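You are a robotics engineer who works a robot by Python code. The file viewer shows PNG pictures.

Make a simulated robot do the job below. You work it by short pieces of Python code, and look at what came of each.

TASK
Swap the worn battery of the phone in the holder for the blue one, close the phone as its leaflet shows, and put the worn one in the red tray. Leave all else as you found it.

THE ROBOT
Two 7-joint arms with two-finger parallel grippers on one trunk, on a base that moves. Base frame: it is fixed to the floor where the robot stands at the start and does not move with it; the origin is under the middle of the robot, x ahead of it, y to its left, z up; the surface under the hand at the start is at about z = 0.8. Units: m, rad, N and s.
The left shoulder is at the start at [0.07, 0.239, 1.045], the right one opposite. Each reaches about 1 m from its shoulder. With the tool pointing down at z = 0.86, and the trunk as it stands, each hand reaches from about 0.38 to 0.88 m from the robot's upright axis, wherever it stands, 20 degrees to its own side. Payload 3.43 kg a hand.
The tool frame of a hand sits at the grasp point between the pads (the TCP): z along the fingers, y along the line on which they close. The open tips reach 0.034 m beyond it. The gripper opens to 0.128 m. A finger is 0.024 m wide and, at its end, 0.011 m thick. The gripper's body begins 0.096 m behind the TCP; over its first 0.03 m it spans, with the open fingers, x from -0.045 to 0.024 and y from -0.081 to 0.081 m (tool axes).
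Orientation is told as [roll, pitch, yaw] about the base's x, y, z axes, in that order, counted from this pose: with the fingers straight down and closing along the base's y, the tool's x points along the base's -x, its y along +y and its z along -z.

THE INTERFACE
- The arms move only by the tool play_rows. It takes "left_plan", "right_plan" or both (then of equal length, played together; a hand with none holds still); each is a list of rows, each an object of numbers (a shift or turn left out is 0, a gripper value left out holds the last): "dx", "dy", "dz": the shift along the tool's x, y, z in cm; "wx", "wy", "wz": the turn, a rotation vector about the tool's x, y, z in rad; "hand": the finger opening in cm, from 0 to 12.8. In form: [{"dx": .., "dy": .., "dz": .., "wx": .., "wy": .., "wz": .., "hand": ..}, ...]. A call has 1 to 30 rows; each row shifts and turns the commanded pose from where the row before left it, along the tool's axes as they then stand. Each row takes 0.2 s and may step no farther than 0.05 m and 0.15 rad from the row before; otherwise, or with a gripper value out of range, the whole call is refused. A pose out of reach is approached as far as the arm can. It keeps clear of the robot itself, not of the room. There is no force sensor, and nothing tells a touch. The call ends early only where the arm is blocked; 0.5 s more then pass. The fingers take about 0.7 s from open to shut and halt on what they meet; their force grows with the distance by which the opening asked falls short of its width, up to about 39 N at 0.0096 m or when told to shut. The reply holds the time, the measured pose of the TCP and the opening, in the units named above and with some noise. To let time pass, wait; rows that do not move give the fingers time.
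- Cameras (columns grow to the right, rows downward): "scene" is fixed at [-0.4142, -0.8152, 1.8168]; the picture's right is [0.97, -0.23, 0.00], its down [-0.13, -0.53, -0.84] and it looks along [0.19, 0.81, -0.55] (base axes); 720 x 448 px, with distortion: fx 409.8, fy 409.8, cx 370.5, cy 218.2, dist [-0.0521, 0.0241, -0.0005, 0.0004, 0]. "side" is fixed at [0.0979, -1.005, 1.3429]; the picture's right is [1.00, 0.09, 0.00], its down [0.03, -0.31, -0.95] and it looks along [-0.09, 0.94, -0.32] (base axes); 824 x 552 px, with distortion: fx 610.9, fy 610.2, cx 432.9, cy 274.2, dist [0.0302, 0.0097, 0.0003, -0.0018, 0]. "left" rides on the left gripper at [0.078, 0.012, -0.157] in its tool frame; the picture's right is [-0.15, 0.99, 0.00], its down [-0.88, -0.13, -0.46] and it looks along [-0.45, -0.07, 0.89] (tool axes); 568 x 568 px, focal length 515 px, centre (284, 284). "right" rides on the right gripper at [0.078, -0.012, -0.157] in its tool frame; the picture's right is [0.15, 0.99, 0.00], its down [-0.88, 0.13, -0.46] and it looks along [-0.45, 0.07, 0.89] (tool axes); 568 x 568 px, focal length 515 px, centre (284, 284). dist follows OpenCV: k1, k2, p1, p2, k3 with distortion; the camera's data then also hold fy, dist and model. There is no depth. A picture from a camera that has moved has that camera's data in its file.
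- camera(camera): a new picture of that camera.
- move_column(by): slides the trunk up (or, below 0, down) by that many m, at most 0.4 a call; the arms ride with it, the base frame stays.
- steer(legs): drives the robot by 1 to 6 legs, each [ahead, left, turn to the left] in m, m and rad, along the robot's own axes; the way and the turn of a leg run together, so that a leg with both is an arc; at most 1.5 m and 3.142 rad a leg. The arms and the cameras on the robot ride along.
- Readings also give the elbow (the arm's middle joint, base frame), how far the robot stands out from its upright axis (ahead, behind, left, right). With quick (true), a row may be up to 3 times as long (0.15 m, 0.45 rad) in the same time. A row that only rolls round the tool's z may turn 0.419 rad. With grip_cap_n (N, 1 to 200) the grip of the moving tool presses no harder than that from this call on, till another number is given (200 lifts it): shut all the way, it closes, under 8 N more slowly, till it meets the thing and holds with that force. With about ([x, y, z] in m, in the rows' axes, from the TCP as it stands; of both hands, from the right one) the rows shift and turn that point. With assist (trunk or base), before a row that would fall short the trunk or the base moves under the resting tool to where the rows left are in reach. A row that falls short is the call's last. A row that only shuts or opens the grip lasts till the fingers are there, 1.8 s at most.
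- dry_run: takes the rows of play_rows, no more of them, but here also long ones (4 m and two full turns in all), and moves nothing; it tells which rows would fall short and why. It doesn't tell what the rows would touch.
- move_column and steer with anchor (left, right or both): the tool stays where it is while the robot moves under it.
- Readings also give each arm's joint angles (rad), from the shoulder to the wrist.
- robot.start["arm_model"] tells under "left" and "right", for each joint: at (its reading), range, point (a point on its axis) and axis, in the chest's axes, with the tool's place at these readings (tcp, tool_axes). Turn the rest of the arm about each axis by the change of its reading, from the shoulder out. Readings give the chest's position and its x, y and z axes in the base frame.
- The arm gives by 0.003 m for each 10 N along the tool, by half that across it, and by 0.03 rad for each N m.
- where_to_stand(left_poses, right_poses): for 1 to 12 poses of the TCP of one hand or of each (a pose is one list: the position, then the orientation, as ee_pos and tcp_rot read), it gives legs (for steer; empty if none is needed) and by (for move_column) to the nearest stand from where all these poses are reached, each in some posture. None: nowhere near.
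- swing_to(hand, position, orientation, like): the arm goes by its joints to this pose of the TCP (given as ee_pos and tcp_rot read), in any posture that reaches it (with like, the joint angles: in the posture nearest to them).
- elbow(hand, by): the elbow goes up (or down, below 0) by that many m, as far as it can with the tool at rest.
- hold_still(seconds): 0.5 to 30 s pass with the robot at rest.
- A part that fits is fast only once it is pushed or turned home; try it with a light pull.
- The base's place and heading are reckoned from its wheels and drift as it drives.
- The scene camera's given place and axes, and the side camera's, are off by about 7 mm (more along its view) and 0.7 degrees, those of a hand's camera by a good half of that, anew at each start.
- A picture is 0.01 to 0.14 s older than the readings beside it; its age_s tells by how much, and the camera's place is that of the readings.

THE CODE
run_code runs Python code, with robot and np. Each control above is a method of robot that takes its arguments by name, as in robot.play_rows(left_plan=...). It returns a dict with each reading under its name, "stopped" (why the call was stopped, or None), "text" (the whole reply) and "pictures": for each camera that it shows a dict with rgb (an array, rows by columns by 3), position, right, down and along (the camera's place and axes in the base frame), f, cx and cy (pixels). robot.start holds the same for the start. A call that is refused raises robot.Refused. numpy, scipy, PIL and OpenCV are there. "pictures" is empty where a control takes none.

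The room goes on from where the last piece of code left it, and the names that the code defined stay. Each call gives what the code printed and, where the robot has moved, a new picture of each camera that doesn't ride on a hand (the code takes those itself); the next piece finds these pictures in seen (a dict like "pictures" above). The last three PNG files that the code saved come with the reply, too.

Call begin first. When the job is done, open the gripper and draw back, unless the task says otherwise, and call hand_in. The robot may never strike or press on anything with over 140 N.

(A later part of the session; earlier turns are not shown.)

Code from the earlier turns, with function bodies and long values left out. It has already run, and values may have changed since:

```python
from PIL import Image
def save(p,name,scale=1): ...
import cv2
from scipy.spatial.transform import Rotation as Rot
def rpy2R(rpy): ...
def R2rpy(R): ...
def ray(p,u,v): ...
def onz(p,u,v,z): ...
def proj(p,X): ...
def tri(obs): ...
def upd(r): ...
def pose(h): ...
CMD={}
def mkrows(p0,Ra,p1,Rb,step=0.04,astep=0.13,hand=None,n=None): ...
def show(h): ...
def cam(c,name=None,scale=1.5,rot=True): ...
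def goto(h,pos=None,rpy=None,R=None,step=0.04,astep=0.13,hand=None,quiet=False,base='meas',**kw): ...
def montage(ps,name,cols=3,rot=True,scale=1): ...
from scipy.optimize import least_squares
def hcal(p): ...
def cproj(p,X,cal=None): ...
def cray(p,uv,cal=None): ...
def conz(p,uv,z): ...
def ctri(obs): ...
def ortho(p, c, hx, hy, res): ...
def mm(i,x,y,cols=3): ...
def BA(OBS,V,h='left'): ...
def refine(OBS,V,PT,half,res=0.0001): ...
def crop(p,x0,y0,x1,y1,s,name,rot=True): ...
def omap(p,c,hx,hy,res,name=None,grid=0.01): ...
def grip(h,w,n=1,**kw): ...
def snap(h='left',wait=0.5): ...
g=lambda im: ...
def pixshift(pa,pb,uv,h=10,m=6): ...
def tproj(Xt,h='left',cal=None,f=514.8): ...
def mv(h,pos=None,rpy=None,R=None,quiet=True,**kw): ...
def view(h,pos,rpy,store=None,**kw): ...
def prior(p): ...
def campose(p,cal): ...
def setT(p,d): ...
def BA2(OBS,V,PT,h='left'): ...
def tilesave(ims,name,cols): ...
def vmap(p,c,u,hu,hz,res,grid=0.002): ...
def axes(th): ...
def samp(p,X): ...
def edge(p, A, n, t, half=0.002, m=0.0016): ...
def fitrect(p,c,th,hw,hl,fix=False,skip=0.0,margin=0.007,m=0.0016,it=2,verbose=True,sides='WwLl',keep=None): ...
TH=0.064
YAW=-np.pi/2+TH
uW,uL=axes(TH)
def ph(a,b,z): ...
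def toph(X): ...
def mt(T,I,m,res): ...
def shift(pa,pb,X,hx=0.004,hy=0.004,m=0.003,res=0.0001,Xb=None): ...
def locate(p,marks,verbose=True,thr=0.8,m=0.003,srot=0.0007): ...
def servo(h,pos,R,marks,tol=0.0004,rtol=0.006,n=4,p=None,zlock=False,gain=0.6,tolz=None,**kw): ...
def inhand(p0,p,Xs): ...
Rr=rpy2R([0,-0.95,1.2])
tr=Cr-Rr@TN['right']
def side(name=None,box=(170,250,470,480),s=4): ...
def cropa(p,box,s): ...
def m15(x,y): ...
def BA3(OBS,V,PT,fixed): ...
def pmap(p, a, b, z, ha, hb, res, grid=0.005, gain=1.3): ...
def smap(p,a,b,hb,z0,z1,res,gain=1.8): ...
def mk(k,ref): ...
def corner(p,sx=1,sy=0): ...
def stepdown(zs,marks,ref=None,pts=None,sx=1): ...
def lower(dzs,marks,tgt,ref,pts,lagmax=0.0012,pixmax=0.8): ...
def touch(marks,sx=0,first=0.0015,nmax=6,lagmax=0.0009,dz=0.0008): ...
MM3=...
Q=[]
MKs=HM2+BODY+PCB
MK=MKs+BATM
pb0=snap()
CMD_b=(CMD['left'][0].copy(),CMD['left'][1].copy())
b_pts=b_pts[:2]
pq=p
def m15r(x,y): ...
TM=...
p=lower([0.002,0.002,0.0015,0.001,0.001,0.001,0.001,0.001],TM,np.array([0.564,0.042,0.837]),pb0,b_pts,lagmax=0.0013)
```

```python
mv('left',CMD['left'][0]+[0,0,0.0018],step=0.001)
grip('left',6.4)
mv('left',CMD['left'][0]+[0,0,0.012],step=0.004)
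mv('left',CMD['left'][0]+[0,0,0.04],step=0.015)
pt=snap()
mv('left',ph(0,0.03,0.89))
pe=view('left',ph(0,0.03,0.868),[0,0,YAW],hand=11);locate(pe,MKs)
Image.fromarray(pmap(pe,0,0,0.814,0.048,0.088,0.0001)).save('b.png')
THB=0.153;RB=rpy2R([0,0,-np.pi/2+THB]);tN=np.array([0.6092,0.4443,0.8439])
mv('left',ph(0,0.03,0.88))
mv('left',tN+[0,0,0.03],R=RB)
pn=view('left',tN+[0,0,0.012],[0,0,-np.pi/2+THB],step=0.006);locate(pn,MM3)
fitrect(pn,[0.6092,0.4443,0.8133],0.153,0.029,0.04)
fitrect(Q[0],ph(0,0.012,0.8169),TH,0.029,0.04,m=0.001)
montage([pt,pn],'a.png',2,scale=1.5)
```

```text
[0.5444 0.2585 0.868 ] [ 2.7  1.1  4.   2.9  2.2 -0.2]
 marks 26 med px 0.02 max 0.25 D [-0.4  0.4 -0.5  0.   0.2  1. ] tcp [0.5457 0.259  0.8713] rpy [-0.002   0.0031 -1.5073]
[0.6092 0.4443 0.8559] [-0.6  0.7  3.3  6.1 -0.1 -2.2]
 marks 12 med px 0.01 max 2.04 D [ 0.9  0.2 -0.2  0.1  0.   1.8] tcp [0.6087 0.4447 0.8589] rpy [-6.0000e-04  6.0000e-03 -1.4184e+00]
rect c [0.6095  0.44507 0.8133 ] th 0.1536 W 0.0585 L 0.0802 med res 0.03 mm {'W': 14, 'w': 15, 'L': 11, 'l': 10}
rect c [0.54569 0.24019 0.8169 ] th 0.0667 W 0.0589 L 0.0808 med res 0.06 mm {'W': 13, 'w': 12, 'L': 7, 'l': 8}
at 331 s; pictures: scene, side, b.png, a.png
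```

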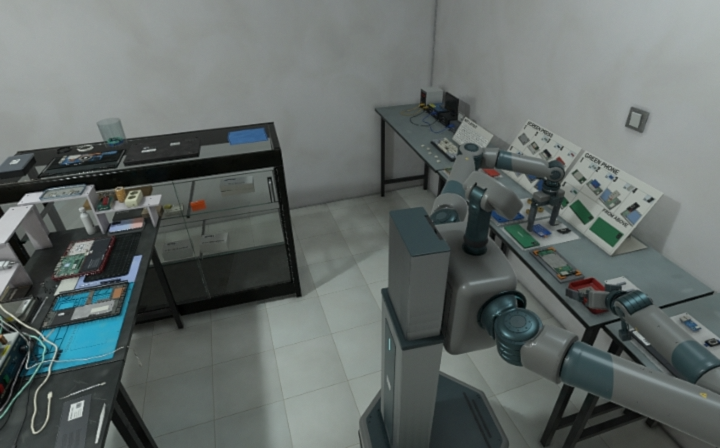

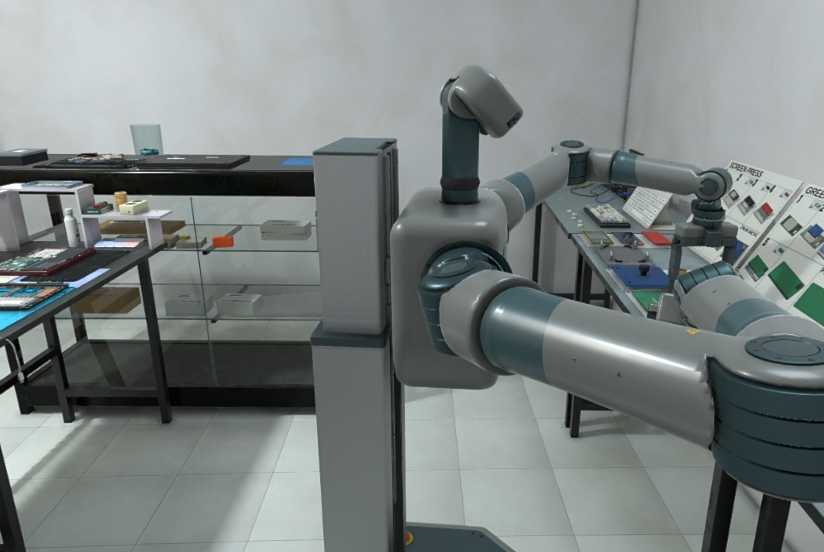

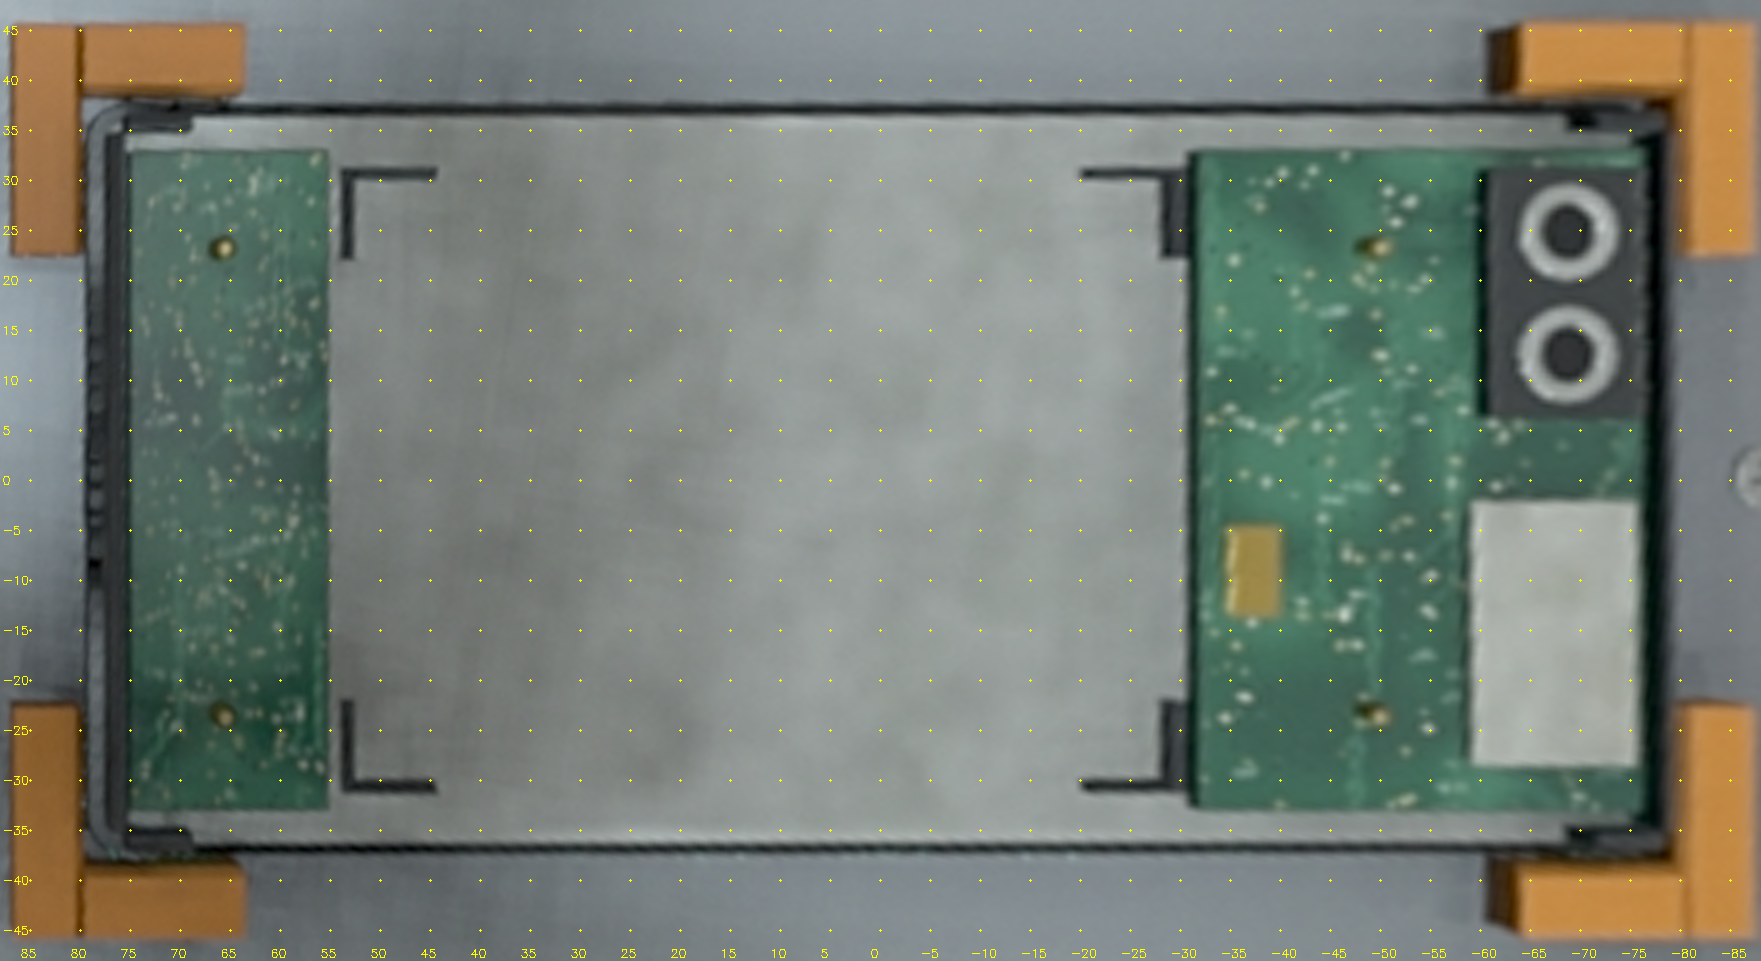

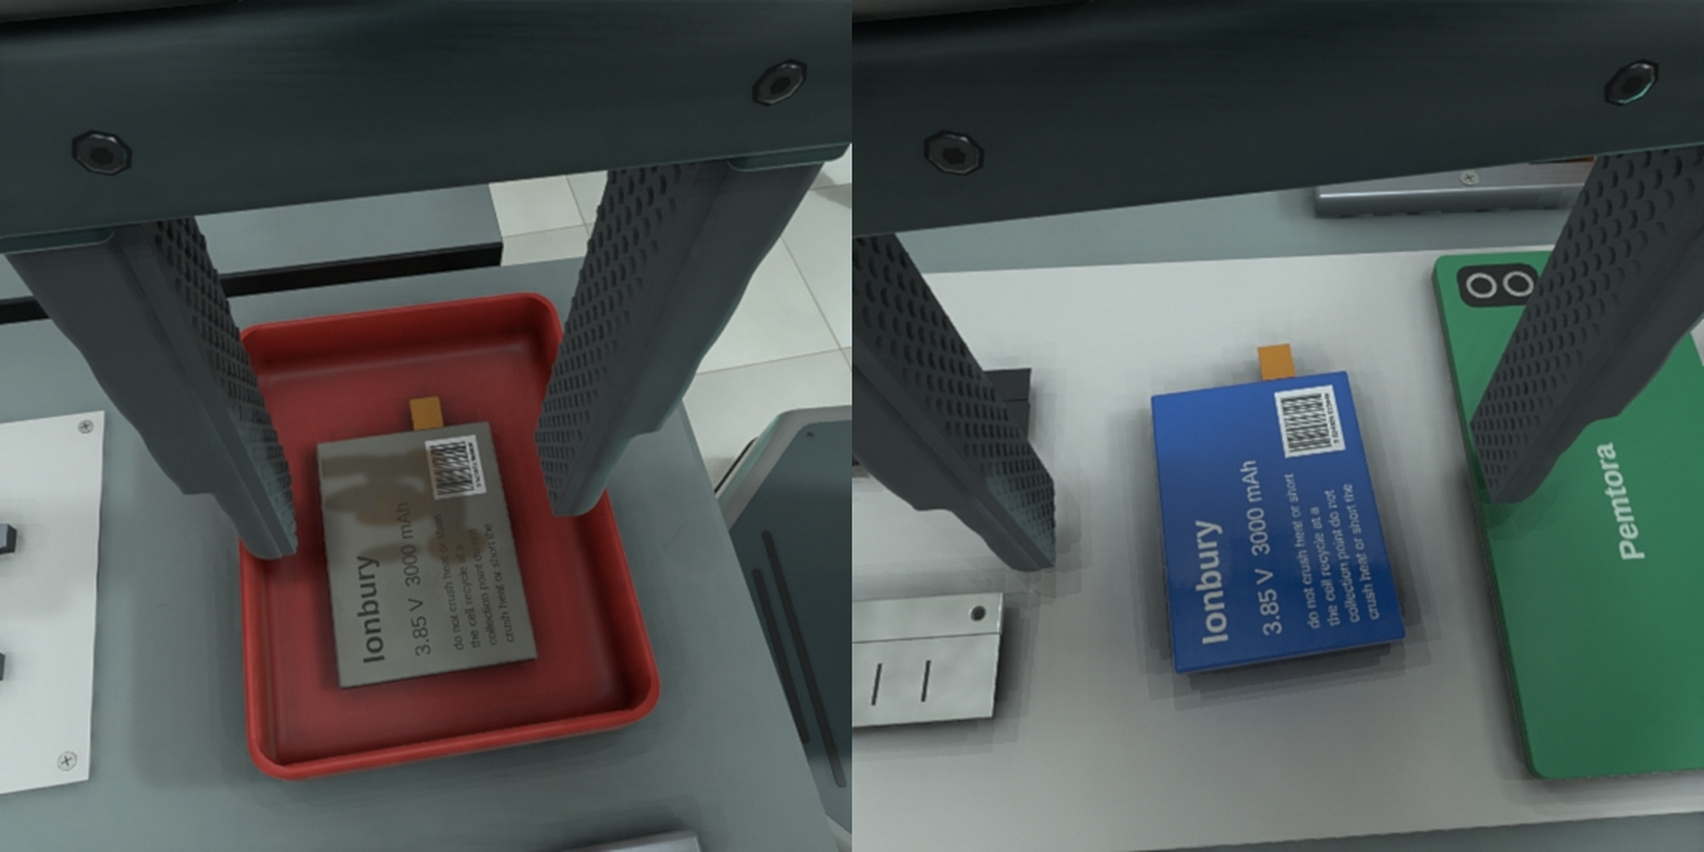

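```python
def rmap(p,c,th,ha,hb,res):
    uw,ul=axes(th);na=int(round(2*ha/res))+1;nb=int(round(2*hb/res))+1
    A=ha-res*np.arange(na);B=hb-res*np.arange(nb)
    return np.clip(samp(p,np.array(c)+A[:,None,None]*uw+B[None,:,None]*ul)[0],0,255)
cN=np.array([0.6094,0.4446,0.8133]);thN=0.1536;cO=ph(0,0.012,0.81693)
for it in range(2):
    rows=[];bb=[]
    for (a,b,ha,hb,sg) in [(0.018,0.028,0.005,0.007,-1),(0.018,0.010,0.005,0.008,-1),(0.004,0.028,0.003,0.007,-1),(-0.015,0.026,0.009,0.008,-1),(-0.0155,-0.025,0.0105,0.0125,1)]:
        uw,ul=axes(thN)
        A=rmap(pb0,cO+a*uW+b*uL,TH,ha,hb,0.00005)[...,0];B=rmap(pn,cN+a*uw+b*ul,thN,ha+0.0015,hb+0.0015,0.00005)[...,0]
        if sg>0: A=cv2.GaussianBlur(A,(0,0),14);B=cv2.GaussianBlur(B,(0,0),14)
        d,mx=mt(A*sg,B,0.0015,0.00005);print((a,b),(d*1000).round(2),round(mx,2))
        rows+=[[1,0,-b],[0,1,a]];bb+=list(d)
    x=np.linalg.lstsq(np.array(rows),np.array(bb),rcond=None)[0];cN=cN+x[0]*uw+x[1]*ul;thN+=x[2];print(cN,thN)
A=rmap(pb0,cO,TH,0.034,0.056,0.00007);B=rmap(pn,cN,thN,0.034,0.056,0.00007)
Image.fromarray(np.clip(np.dstack([A[...,1]*1.8,B[...,0]*1.2,B[...,2]*1.0]),0,255).astype(np.uint8)).save('a.png')
uw,ul=axes(thN)
NB=[('n%d'%i,pn,cN+a*uw+b*ul,ha,hb) for i,(a,b,ha,hb) in enumerate([(0.018,0.028,0.005,0.007),(0.018,0.010,0.005,0.008),(0.004,0.028,0.003,0.007),(-0.015,0.026,0.007,0.007),(-0.0155,-0.025,0.0105,0.012),(0.004,-0.006,0.004,0.008),(-0.015,0.004,0.007,0.007),(0.027,-0.038,0.004,0.004),(-0.009,-0.046,0.007,0.008)])]
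RB=rpy2R([0,0,-np.pi/2+thN]);tN=np.r_[cN[:2],0.8438]+ul*0.0
grip('left',6.6)
mv('left',CMD['left'][0]+[0.0005,0,-0.008],step=0.003)
p=servo('left',tN+[0,0,0.006],RB,NB,n=2,tolz=0.0015,tol=0.0007)
mv('left',CMD['left'][0]+[0,0,tN[2]-p['T'][0][2]],step=0.002)
p=servo('left',tN,RB,NB,n=5,tolz=0.0004,tol=0.0006)
```

```text
(0.018, 0.028) [ 0.05 -0.2 ] 0.95
(0.018, 0.01) [ 0.05 -0.15] 0.71
(0.004, 0.028) [ 0.05 -0.2 ] 0.92
(-0.015, 0.026) [ 0.1 -0.2] 0.85
(-0.0155, -0.025) [0.5 0.5] 0.65
[0.60957832 0.44457382 0.8133    ] 0.1552575540472599
(0.018, 0.028) [-0.05 -0.2 ] 0.95
(0.018, 0.01) [-0.1  -0.15] 0.71
(0.004, 0.028) [-0.05 -0.15] 0.92
(-0.015, 0.026) [-0.05 -0.15] 0.85
(-0.0155, -0.025) [0.3 0.6] 0.65
[0.60958725 0.44456545 0.8133    ] 0.15507373051784815
  err mm [ 0.   -1.25 -0.89] mrad [ 0.2 -4.8  3.3] D [ 0.7  0.4  0.   0.1 -0.   0.4]
  err mm [-0.37 -0.07 -0.32] mrad [-1.5 -5.   2.8] D [0.1 1.  0.1 0.  0.  0.2]
  err mm [-0.74  0.35  0.3 ] mrad [-0.4 -5.6  2.9] D [-0.2  0.7  0.1 -0.  -0.  -0.3]
  err mm [ 0.03 -0.24 -0.32] mrad [1.8 3.6 3.4] D [ 0.1  0.3 -0.1  0.   0.   0.1]
at 338 s; pictures: scene, side, a.png
```

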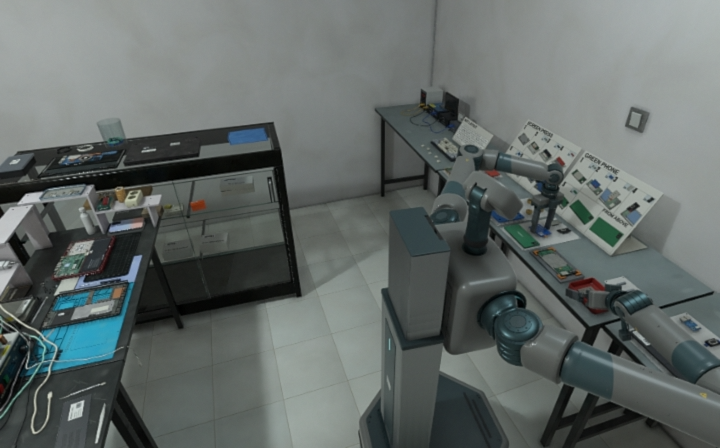

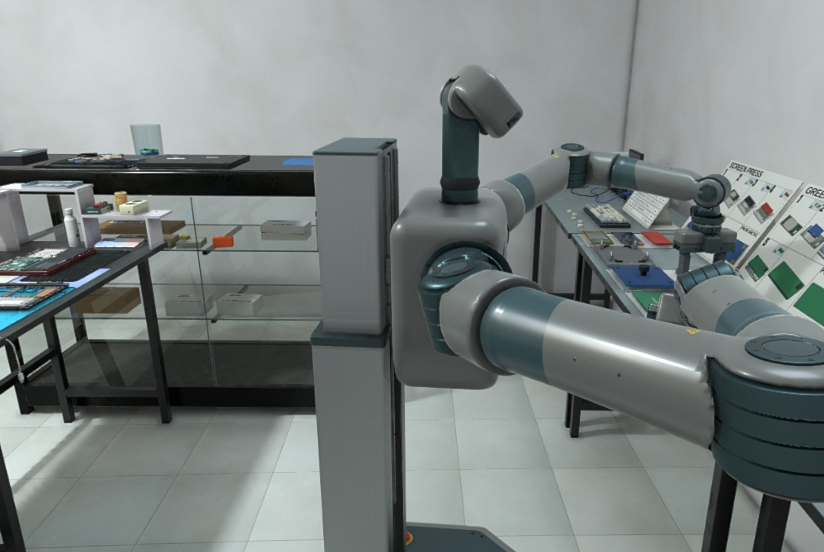

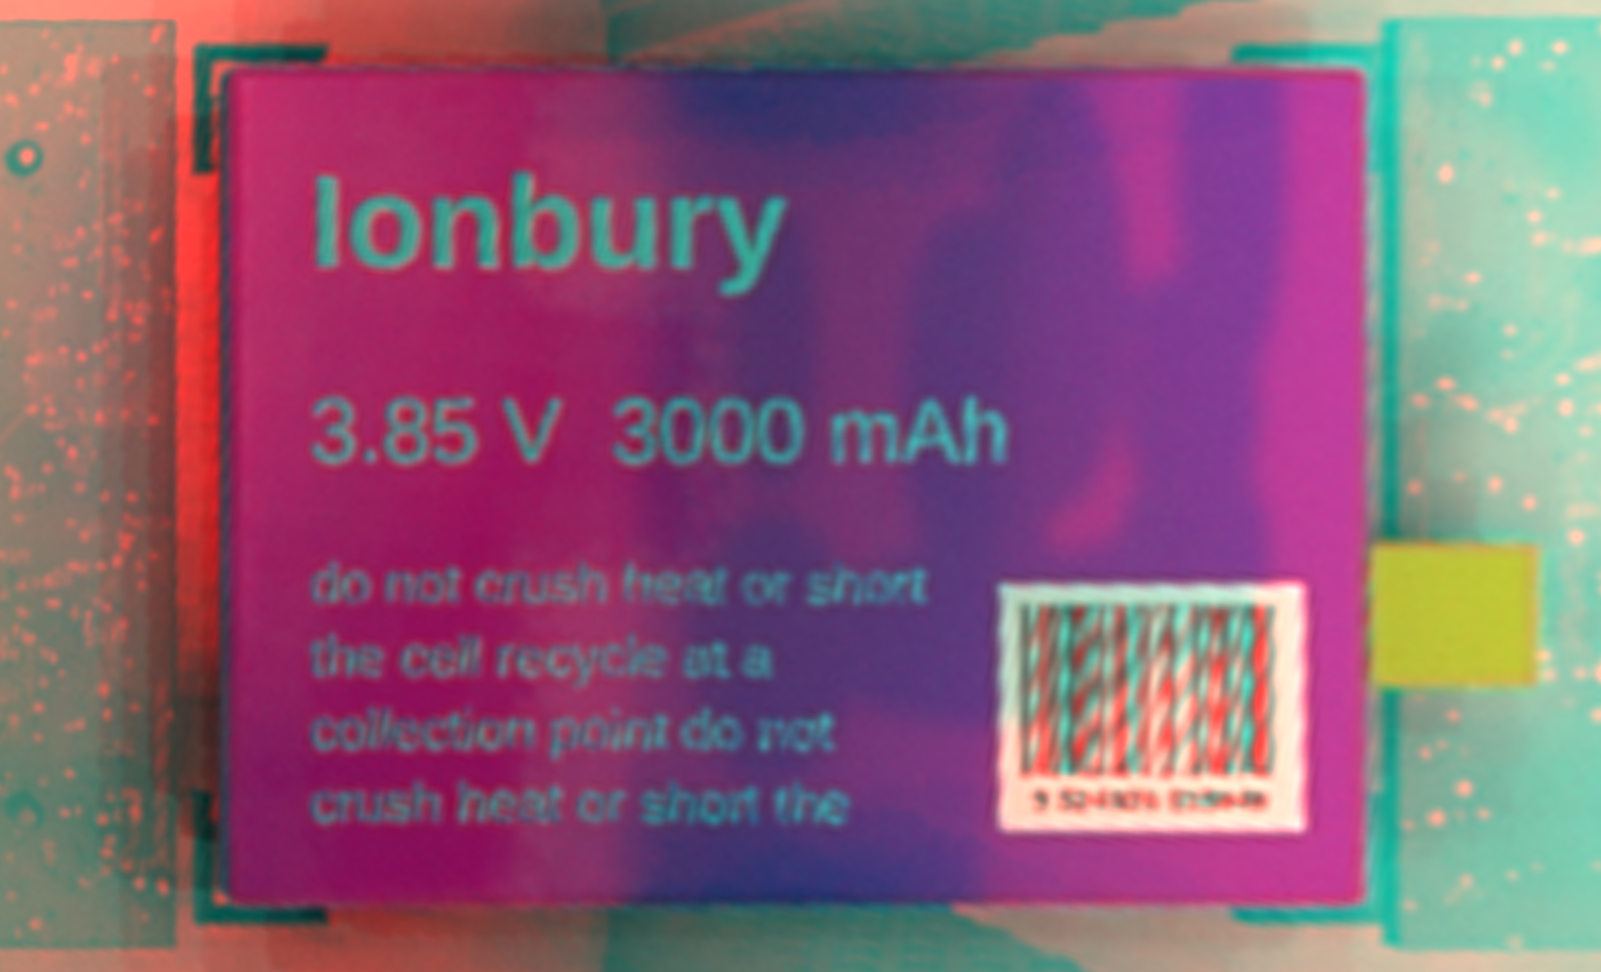

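```python
cN=np.array([0.60949,0.44442,0.8133]);thN=0.1537
def virtual(p,marks,T0,stilt=0.004,thr=0.75,verbose=True):
    # tool pose in the world in which the held part lies at its reference place
    q=dict(p);q['T0']=(T0[0].copy(),T0[1].copy());q['T']=q['T0'];d0=np.zeros(6)
    for it in range(3):
        obs=[]
        for nm,ref,X,hx,hy in marks:
            d,mx=shift(ref,q,X,hx,hy,0.004 if it==0 else 0.001,res=0.0001 if it==0 else 0.00005)
            if mx>thr: obs.append((nm,X,cproj(q,X+np.r_[d,0])))
        Xs=np.array([o[1] for o in obs]);uv=np.array([o[2] for o in obs])
        def f(d):
            setT(q,d);return np.r_[((cproj(q,Xs)-uv)/0.12).ravel(),d/np.array([.003,.003,.001,stilt,stilt,0.02])]
        s=least_squares(f,d0,x_scale=1e-3,loss='soft_l1');r=f(s.x);d0=s.x
    if verbose: print(' in hand: marks',len(obs),'med px %.2f max %.2f'%(np.median(abs(r[:-6]))*.12,abs(r[:-6]).max()*.12),'shift',(s.x*1000).round(2))
    return q['T']
pn1=p
grip('left',0,grip_cap_n=15)
pn2=snap();print(pn2['w']);virtual(pn2,NB,pn1['T'])
mv('left',CMD['left'][0]+[0,0,0.008],step=0.002)
pn3=snap();print(pn3['w']);Tv=virtual(pn3,NB[:7],pn1['T'])
Gr=Rot.from_rotvec([0,0,TH-thN]).as_matrix()
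seatB=(cO+Gr@(Tv[0]-cN),Gr@Tv[1]);print((toph(seatB[0])*1000).round(2),R2rpy(seatB[1])-[0,0,YAW]);print((toph(pb0['T'][0])*1000).round(2),R2rpy(pb0['T'][1])-[0,0,YAW])
montage([pb0,pn3],'a.png',2,scale=1.5)
```

```text
0.0583
 in hand: marks 9 med px 0.01 max 0.07 shift [-0.24 -0.46 -0.56  5.16  2.   -0.03]
0.0583
 in hand: marks 7 med px 0.02 max 0.08 shift [-0.31 -0.43 -0.49  5.15 -0.65  0.53]
[-2.5000e-01  1.1990e+01  8.4726e+02] [ 0.00470697  0.0026628  -0.00155113]
[-5.0000e-02  1.2430e+01  8.4726e+02] [-0.00097708 -0.0008997   0.00136115]
at 341 s; pictures: scene, side, a.png
```

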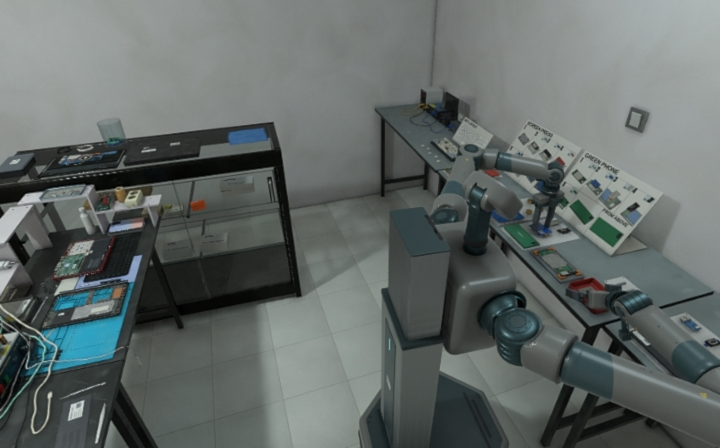

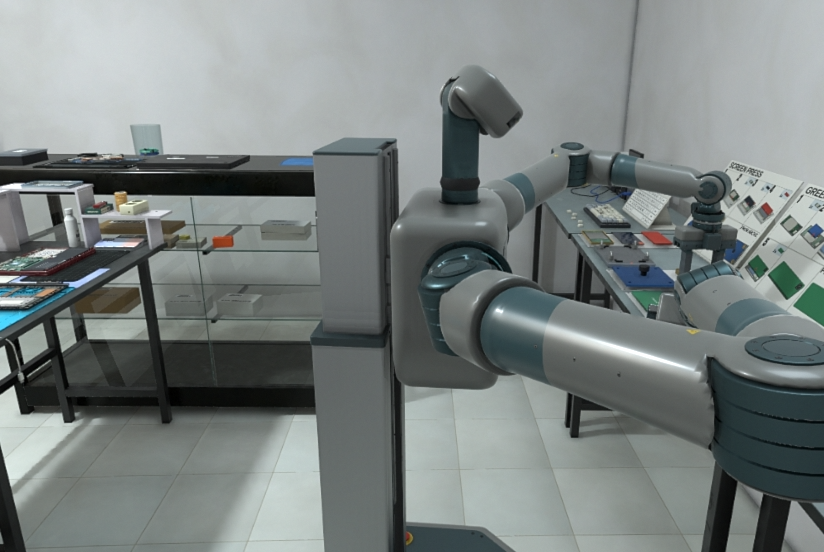

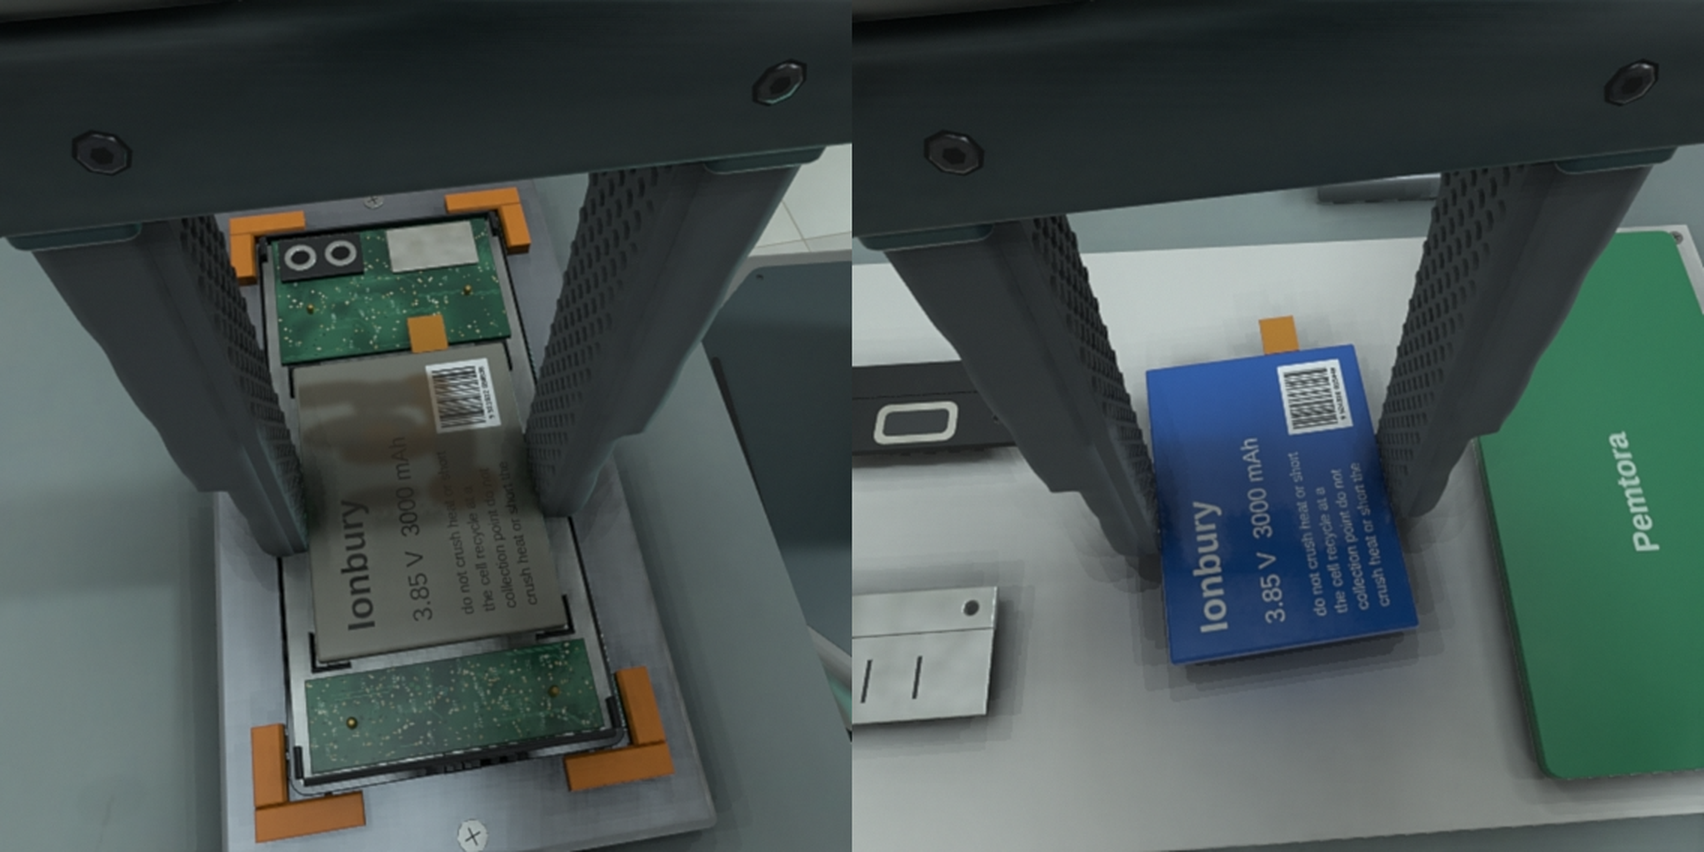

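```python
goto('right',tr+[0,0,0.01],R=Rr,step=0.025)
nb_pts=[NB[0][2],NB[4][2]]
mv('left',np.r_[CMD['left'][0][:2],0.860],step=0.004)
mv('left',seatB[0]+[0.0003,-0.0005,0.0125],R=seatB[1],step=0.012)
p=snap();locate(p,MKs);print(p['w'],[pixshift(pn3,p,uv)[0].tolist() for uv in (tproj([0.028,0.018,0.030]),tproj([-0.025,-0.0155,0.030]))])
def perr(p,seat,Xp):
    # error of the held part's point Xp (its seated place), in phone axes
    t,R=p['T'];Xt=seat[1].T@(Xp-seat[0]);e=t+R@Xt-Xp;er=Rot.from_matrix(R@seat[1].T).as_rotvec()
    return e,er
def pr_(e,er): print('  a,b,z mm',np.round([e@uW*1000,e@uL*1000,e[2]*1000],2),'about a,b,z mrad',np.round([er@uW*1000,er@uL*1000,er[2]*1000],1))
def align(seat,Xp,marks,h,tol=0.0003,n=8,p=None,tolz=0.001,rtol=0.005):
    for i in range(n+1):
        if p is None or i>0: p=snap();locate(p,marks,verbose=False)
        e,er=perr(p,seat,Xp);pr_(e,er);e=e-[0,0,h]
        if (max(abs(e@uW),abs(e@uL))<tol and abs(e[2])<tolz and abs(er).max()<rtol) or i==n: break
        cp,cR=CMD['left'];er=np.where(abs(er)>0.0042,er*0.4,0)
        if abs(e[2])<tolz: e[2]=0
        mv('left',cp-e*np.array([0.6,0.6,0.9 if abs(e[2])>0.002 else 0.6]),R=Rot.from_rotvec(-er).as_matrix()@cR,step=0.003)
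    return p
cOb=ph(0,0.012,0.8132)
p=align(seatB,cOb,MKs,0.004,p=p)
montage([p],'a.png',1,scale=2);Image.fromarray(cropa(side(),(185,300,455,475),5)).save('b.png')
```

```text
right pos [0.48   0.0757 0.8971] rpy [ 0.    -0.947  1.201] w 0.1281 t 343.3 stopped None
 marks 19 med px 0.02 max 1.25 D [ 0.7 -0.   0.1  0.3 -0.   1.4] tcp [0.5449 0.2408 0.8604] rpy [ 0.003   0.0074 -1.5024]
0.0583 [[0.0, 0.0], [0.0, 0.0]]
  a,b,z mm [-0.41  0.43 13.13] about a,b,z mrad [4.8 1.7 5.9]
  a,b,z mm [0.28 0.84 5.35] about a,b,z mrad [ 3.8  3.9 -2.6]
  a,b,z mm [ 0.23 -0.52  4.97] about a,b,z mrad [ 3.8  3.  -2.4]
  a,b,z mm [ 0.24 -0.45  5.07] about a,b,z mrad [ 4.1  2.9 -2.4]
  a,b,z mm [0.23 0.26 4.9 ] about a,b,z mrad [ 4.8  2.8 -2.5]
at 353 s; pictures: scene, side, a.png, b.png
```

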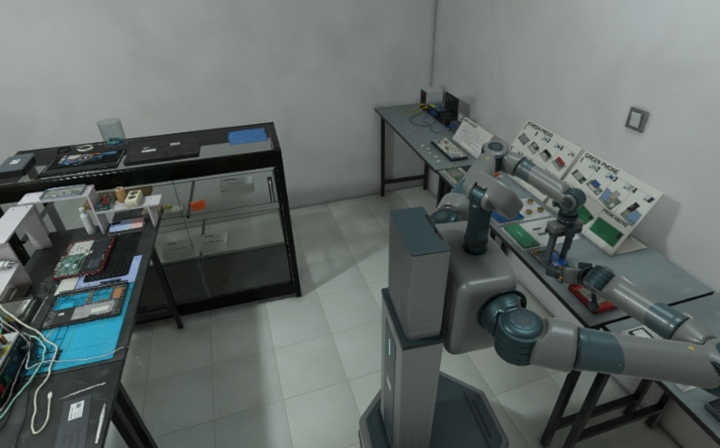

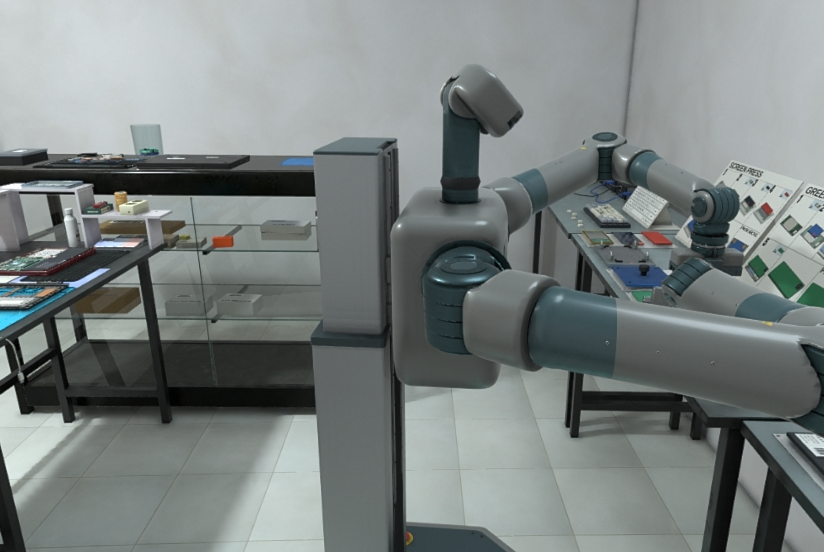

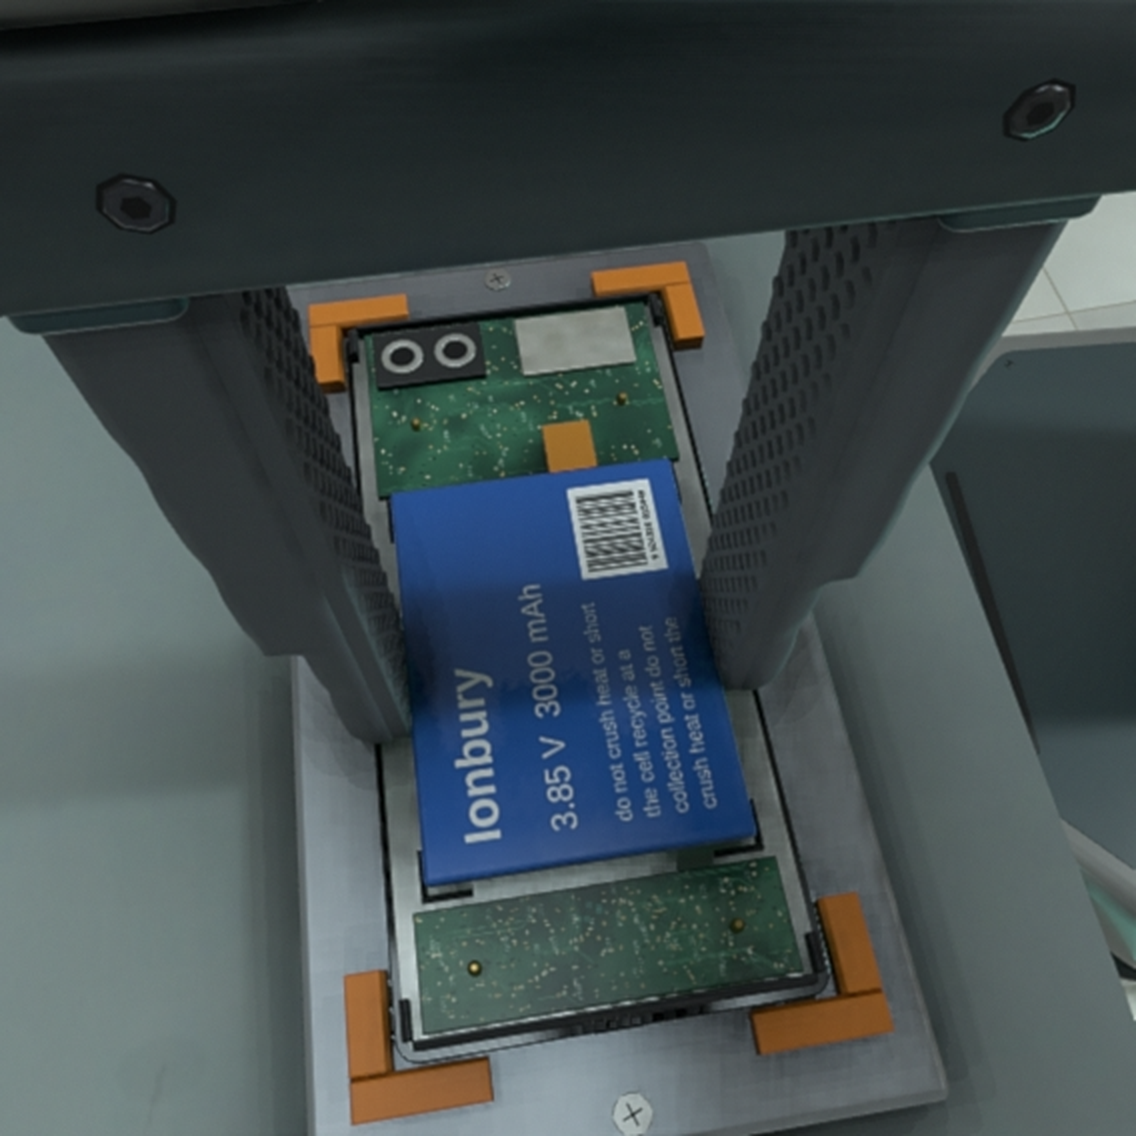

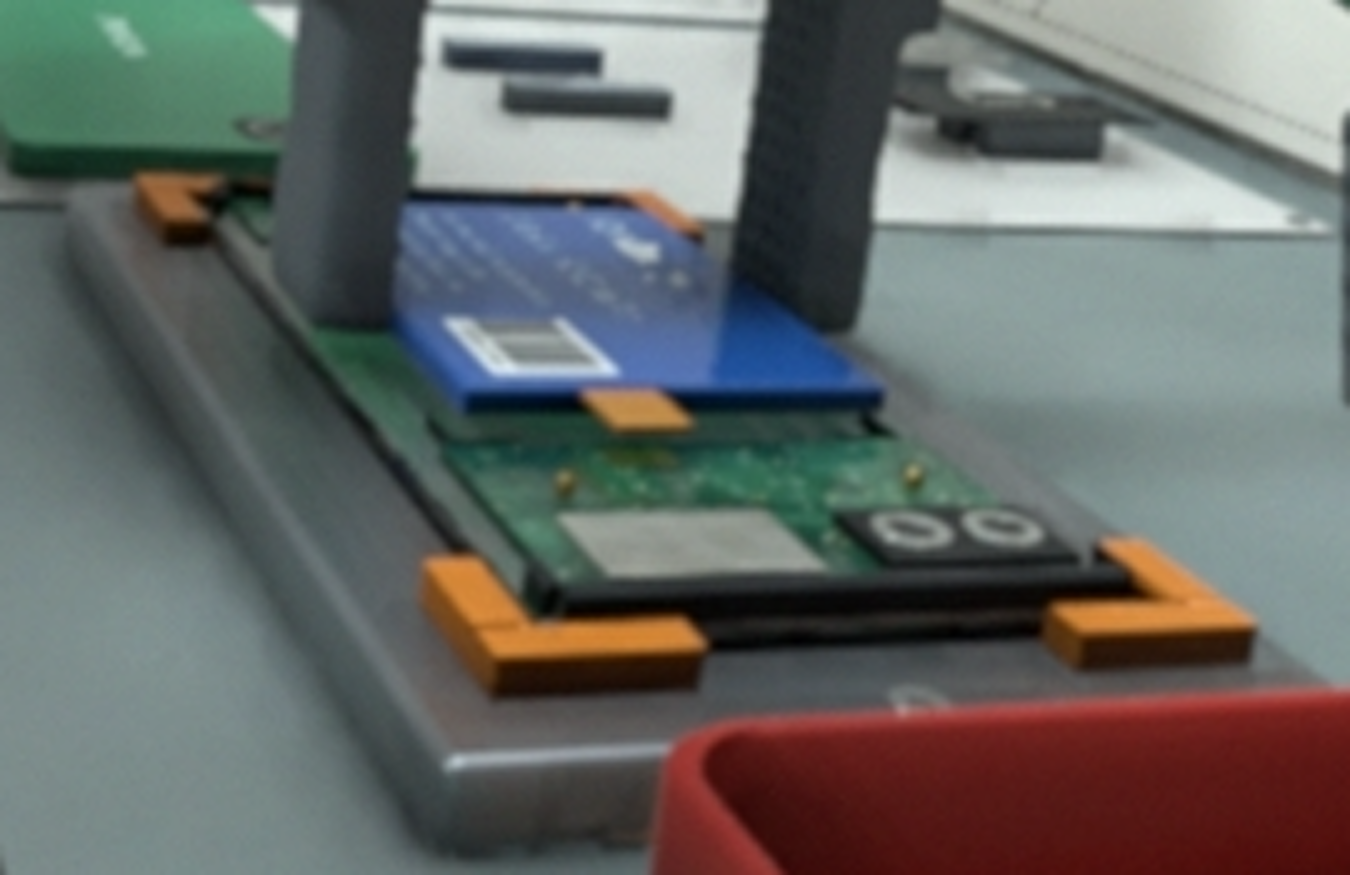

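```python
def sink(seat,Xp,marks,p,ih=None,gate=(0.0012,0.003),tol=0.00045,dz=0.0008,n=20,maxlag=0.0022):
    lag0=None
    for i in range(n):
        e,er=perr(p,seat,Xp);lat=max(abs(e@uW),abs(e@uL));lag=p['T'][0][2]-CMD['left'][0][2]
        if lag0 is None: lag0=lag
        if e[2]<0.0003: print('down');break
        if lag-lag0>maxlag: print('STALL');break
        d=-e*0.5;d[2]=-dz
        if lat<0.0002: d[:2]=0
        if lat>tol and gate[0]<e[2]<gate[1]: d[2]=0
        if lat>tol and lag-lag0>0.001: d[2]=0.0004
        mv('left',CMD['left'][0]+d,step=0.002)
        p=snap();locate(p,marks,verbose=False);e,er=perr(p,seat,Xp);pr_(e,er)
        s=ih(p) if ih else [0];print('      lag %.2f'%((p['T'][0][2]-CMD['left'][0][2]-lag0)*1000),p['w'],s)
        if abs(np.array(s)).max()>0.8: print('SLIP');break
    return p
uvB=(tproj([0.028,0.018,0.030]),tproj([-0.025,-0.0155,0.030]))
ihB=lambda p:[pixshift(pn3,p,uv)[0].tolist() for uv in uvB]
p=sink(seatB,cOb,MKs,p,ihB)
montage([pb0,p],'a.png',2,scale=1.5);Image.fromarray(cropa(side(),(185,300,455,475),5)).save('b.png')
```

```text
a,b,z mm [-0.12  0.03  3.54] about a,b,z mrad [ 3.3  3.8 -2.3]
      lag -0.56 0.0583 [[0.0, 0.0], [0.0, 0.0]]
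  a,b,z mm [-0.08  0.05  3.6 ] about a,b,z mrad [ 3.5  3.7 -2.4]
      lag 0.30 0.0583 [[0.0, 0.0], [0.0, 0.0]]
  a,b,z mm [-0.42 -0.23  2.38] about a,b,z mrad [ 4.2  3.2 -2.5]
      lag -0.12 0.0583 [[0.0, 0.0], [0.0, 0.0]]
  a,b,z mm [0.35 0.16 1.13] about a,b,z mrad [ 3.9  3.7 -2. ]
      lag -0.57 0.0583 [[0.0, 0.0], [0.0, 0.0]]
  a,b,z mm [0.36 0.19 1.17] about a,b,z mrad [ 4.   3.7 -1.8]
      lag 0.27 0.0583 [[0.0, 0.0], [0.0, 0.0]]
  a,b,z mm [0.01 0.2  0.61] about a,b,z mrad [ 3.1  3.4 -1.8]
      lag 0.51 0.0583 [[0.0, 0.0], [0.0, 0.0]]
  a,b,z mm [0.01 0.24 0.64] about a,b,z mrad [ 3.3  2.8 -2.3]
      lag 1.34 0.0583 [[0.0, 0.0], [0.5, 0.0]]
  a,b,z mm [0.02 0.26 0.68] about a,b,z mrad [ 3.8  2.7 -2.8]
      lag 2.18 0.0583 [[0.0, 0.0], [1.0, 0.0]]
SLIP
at 360 s; pictures: scene, side, a.png, b.png
```

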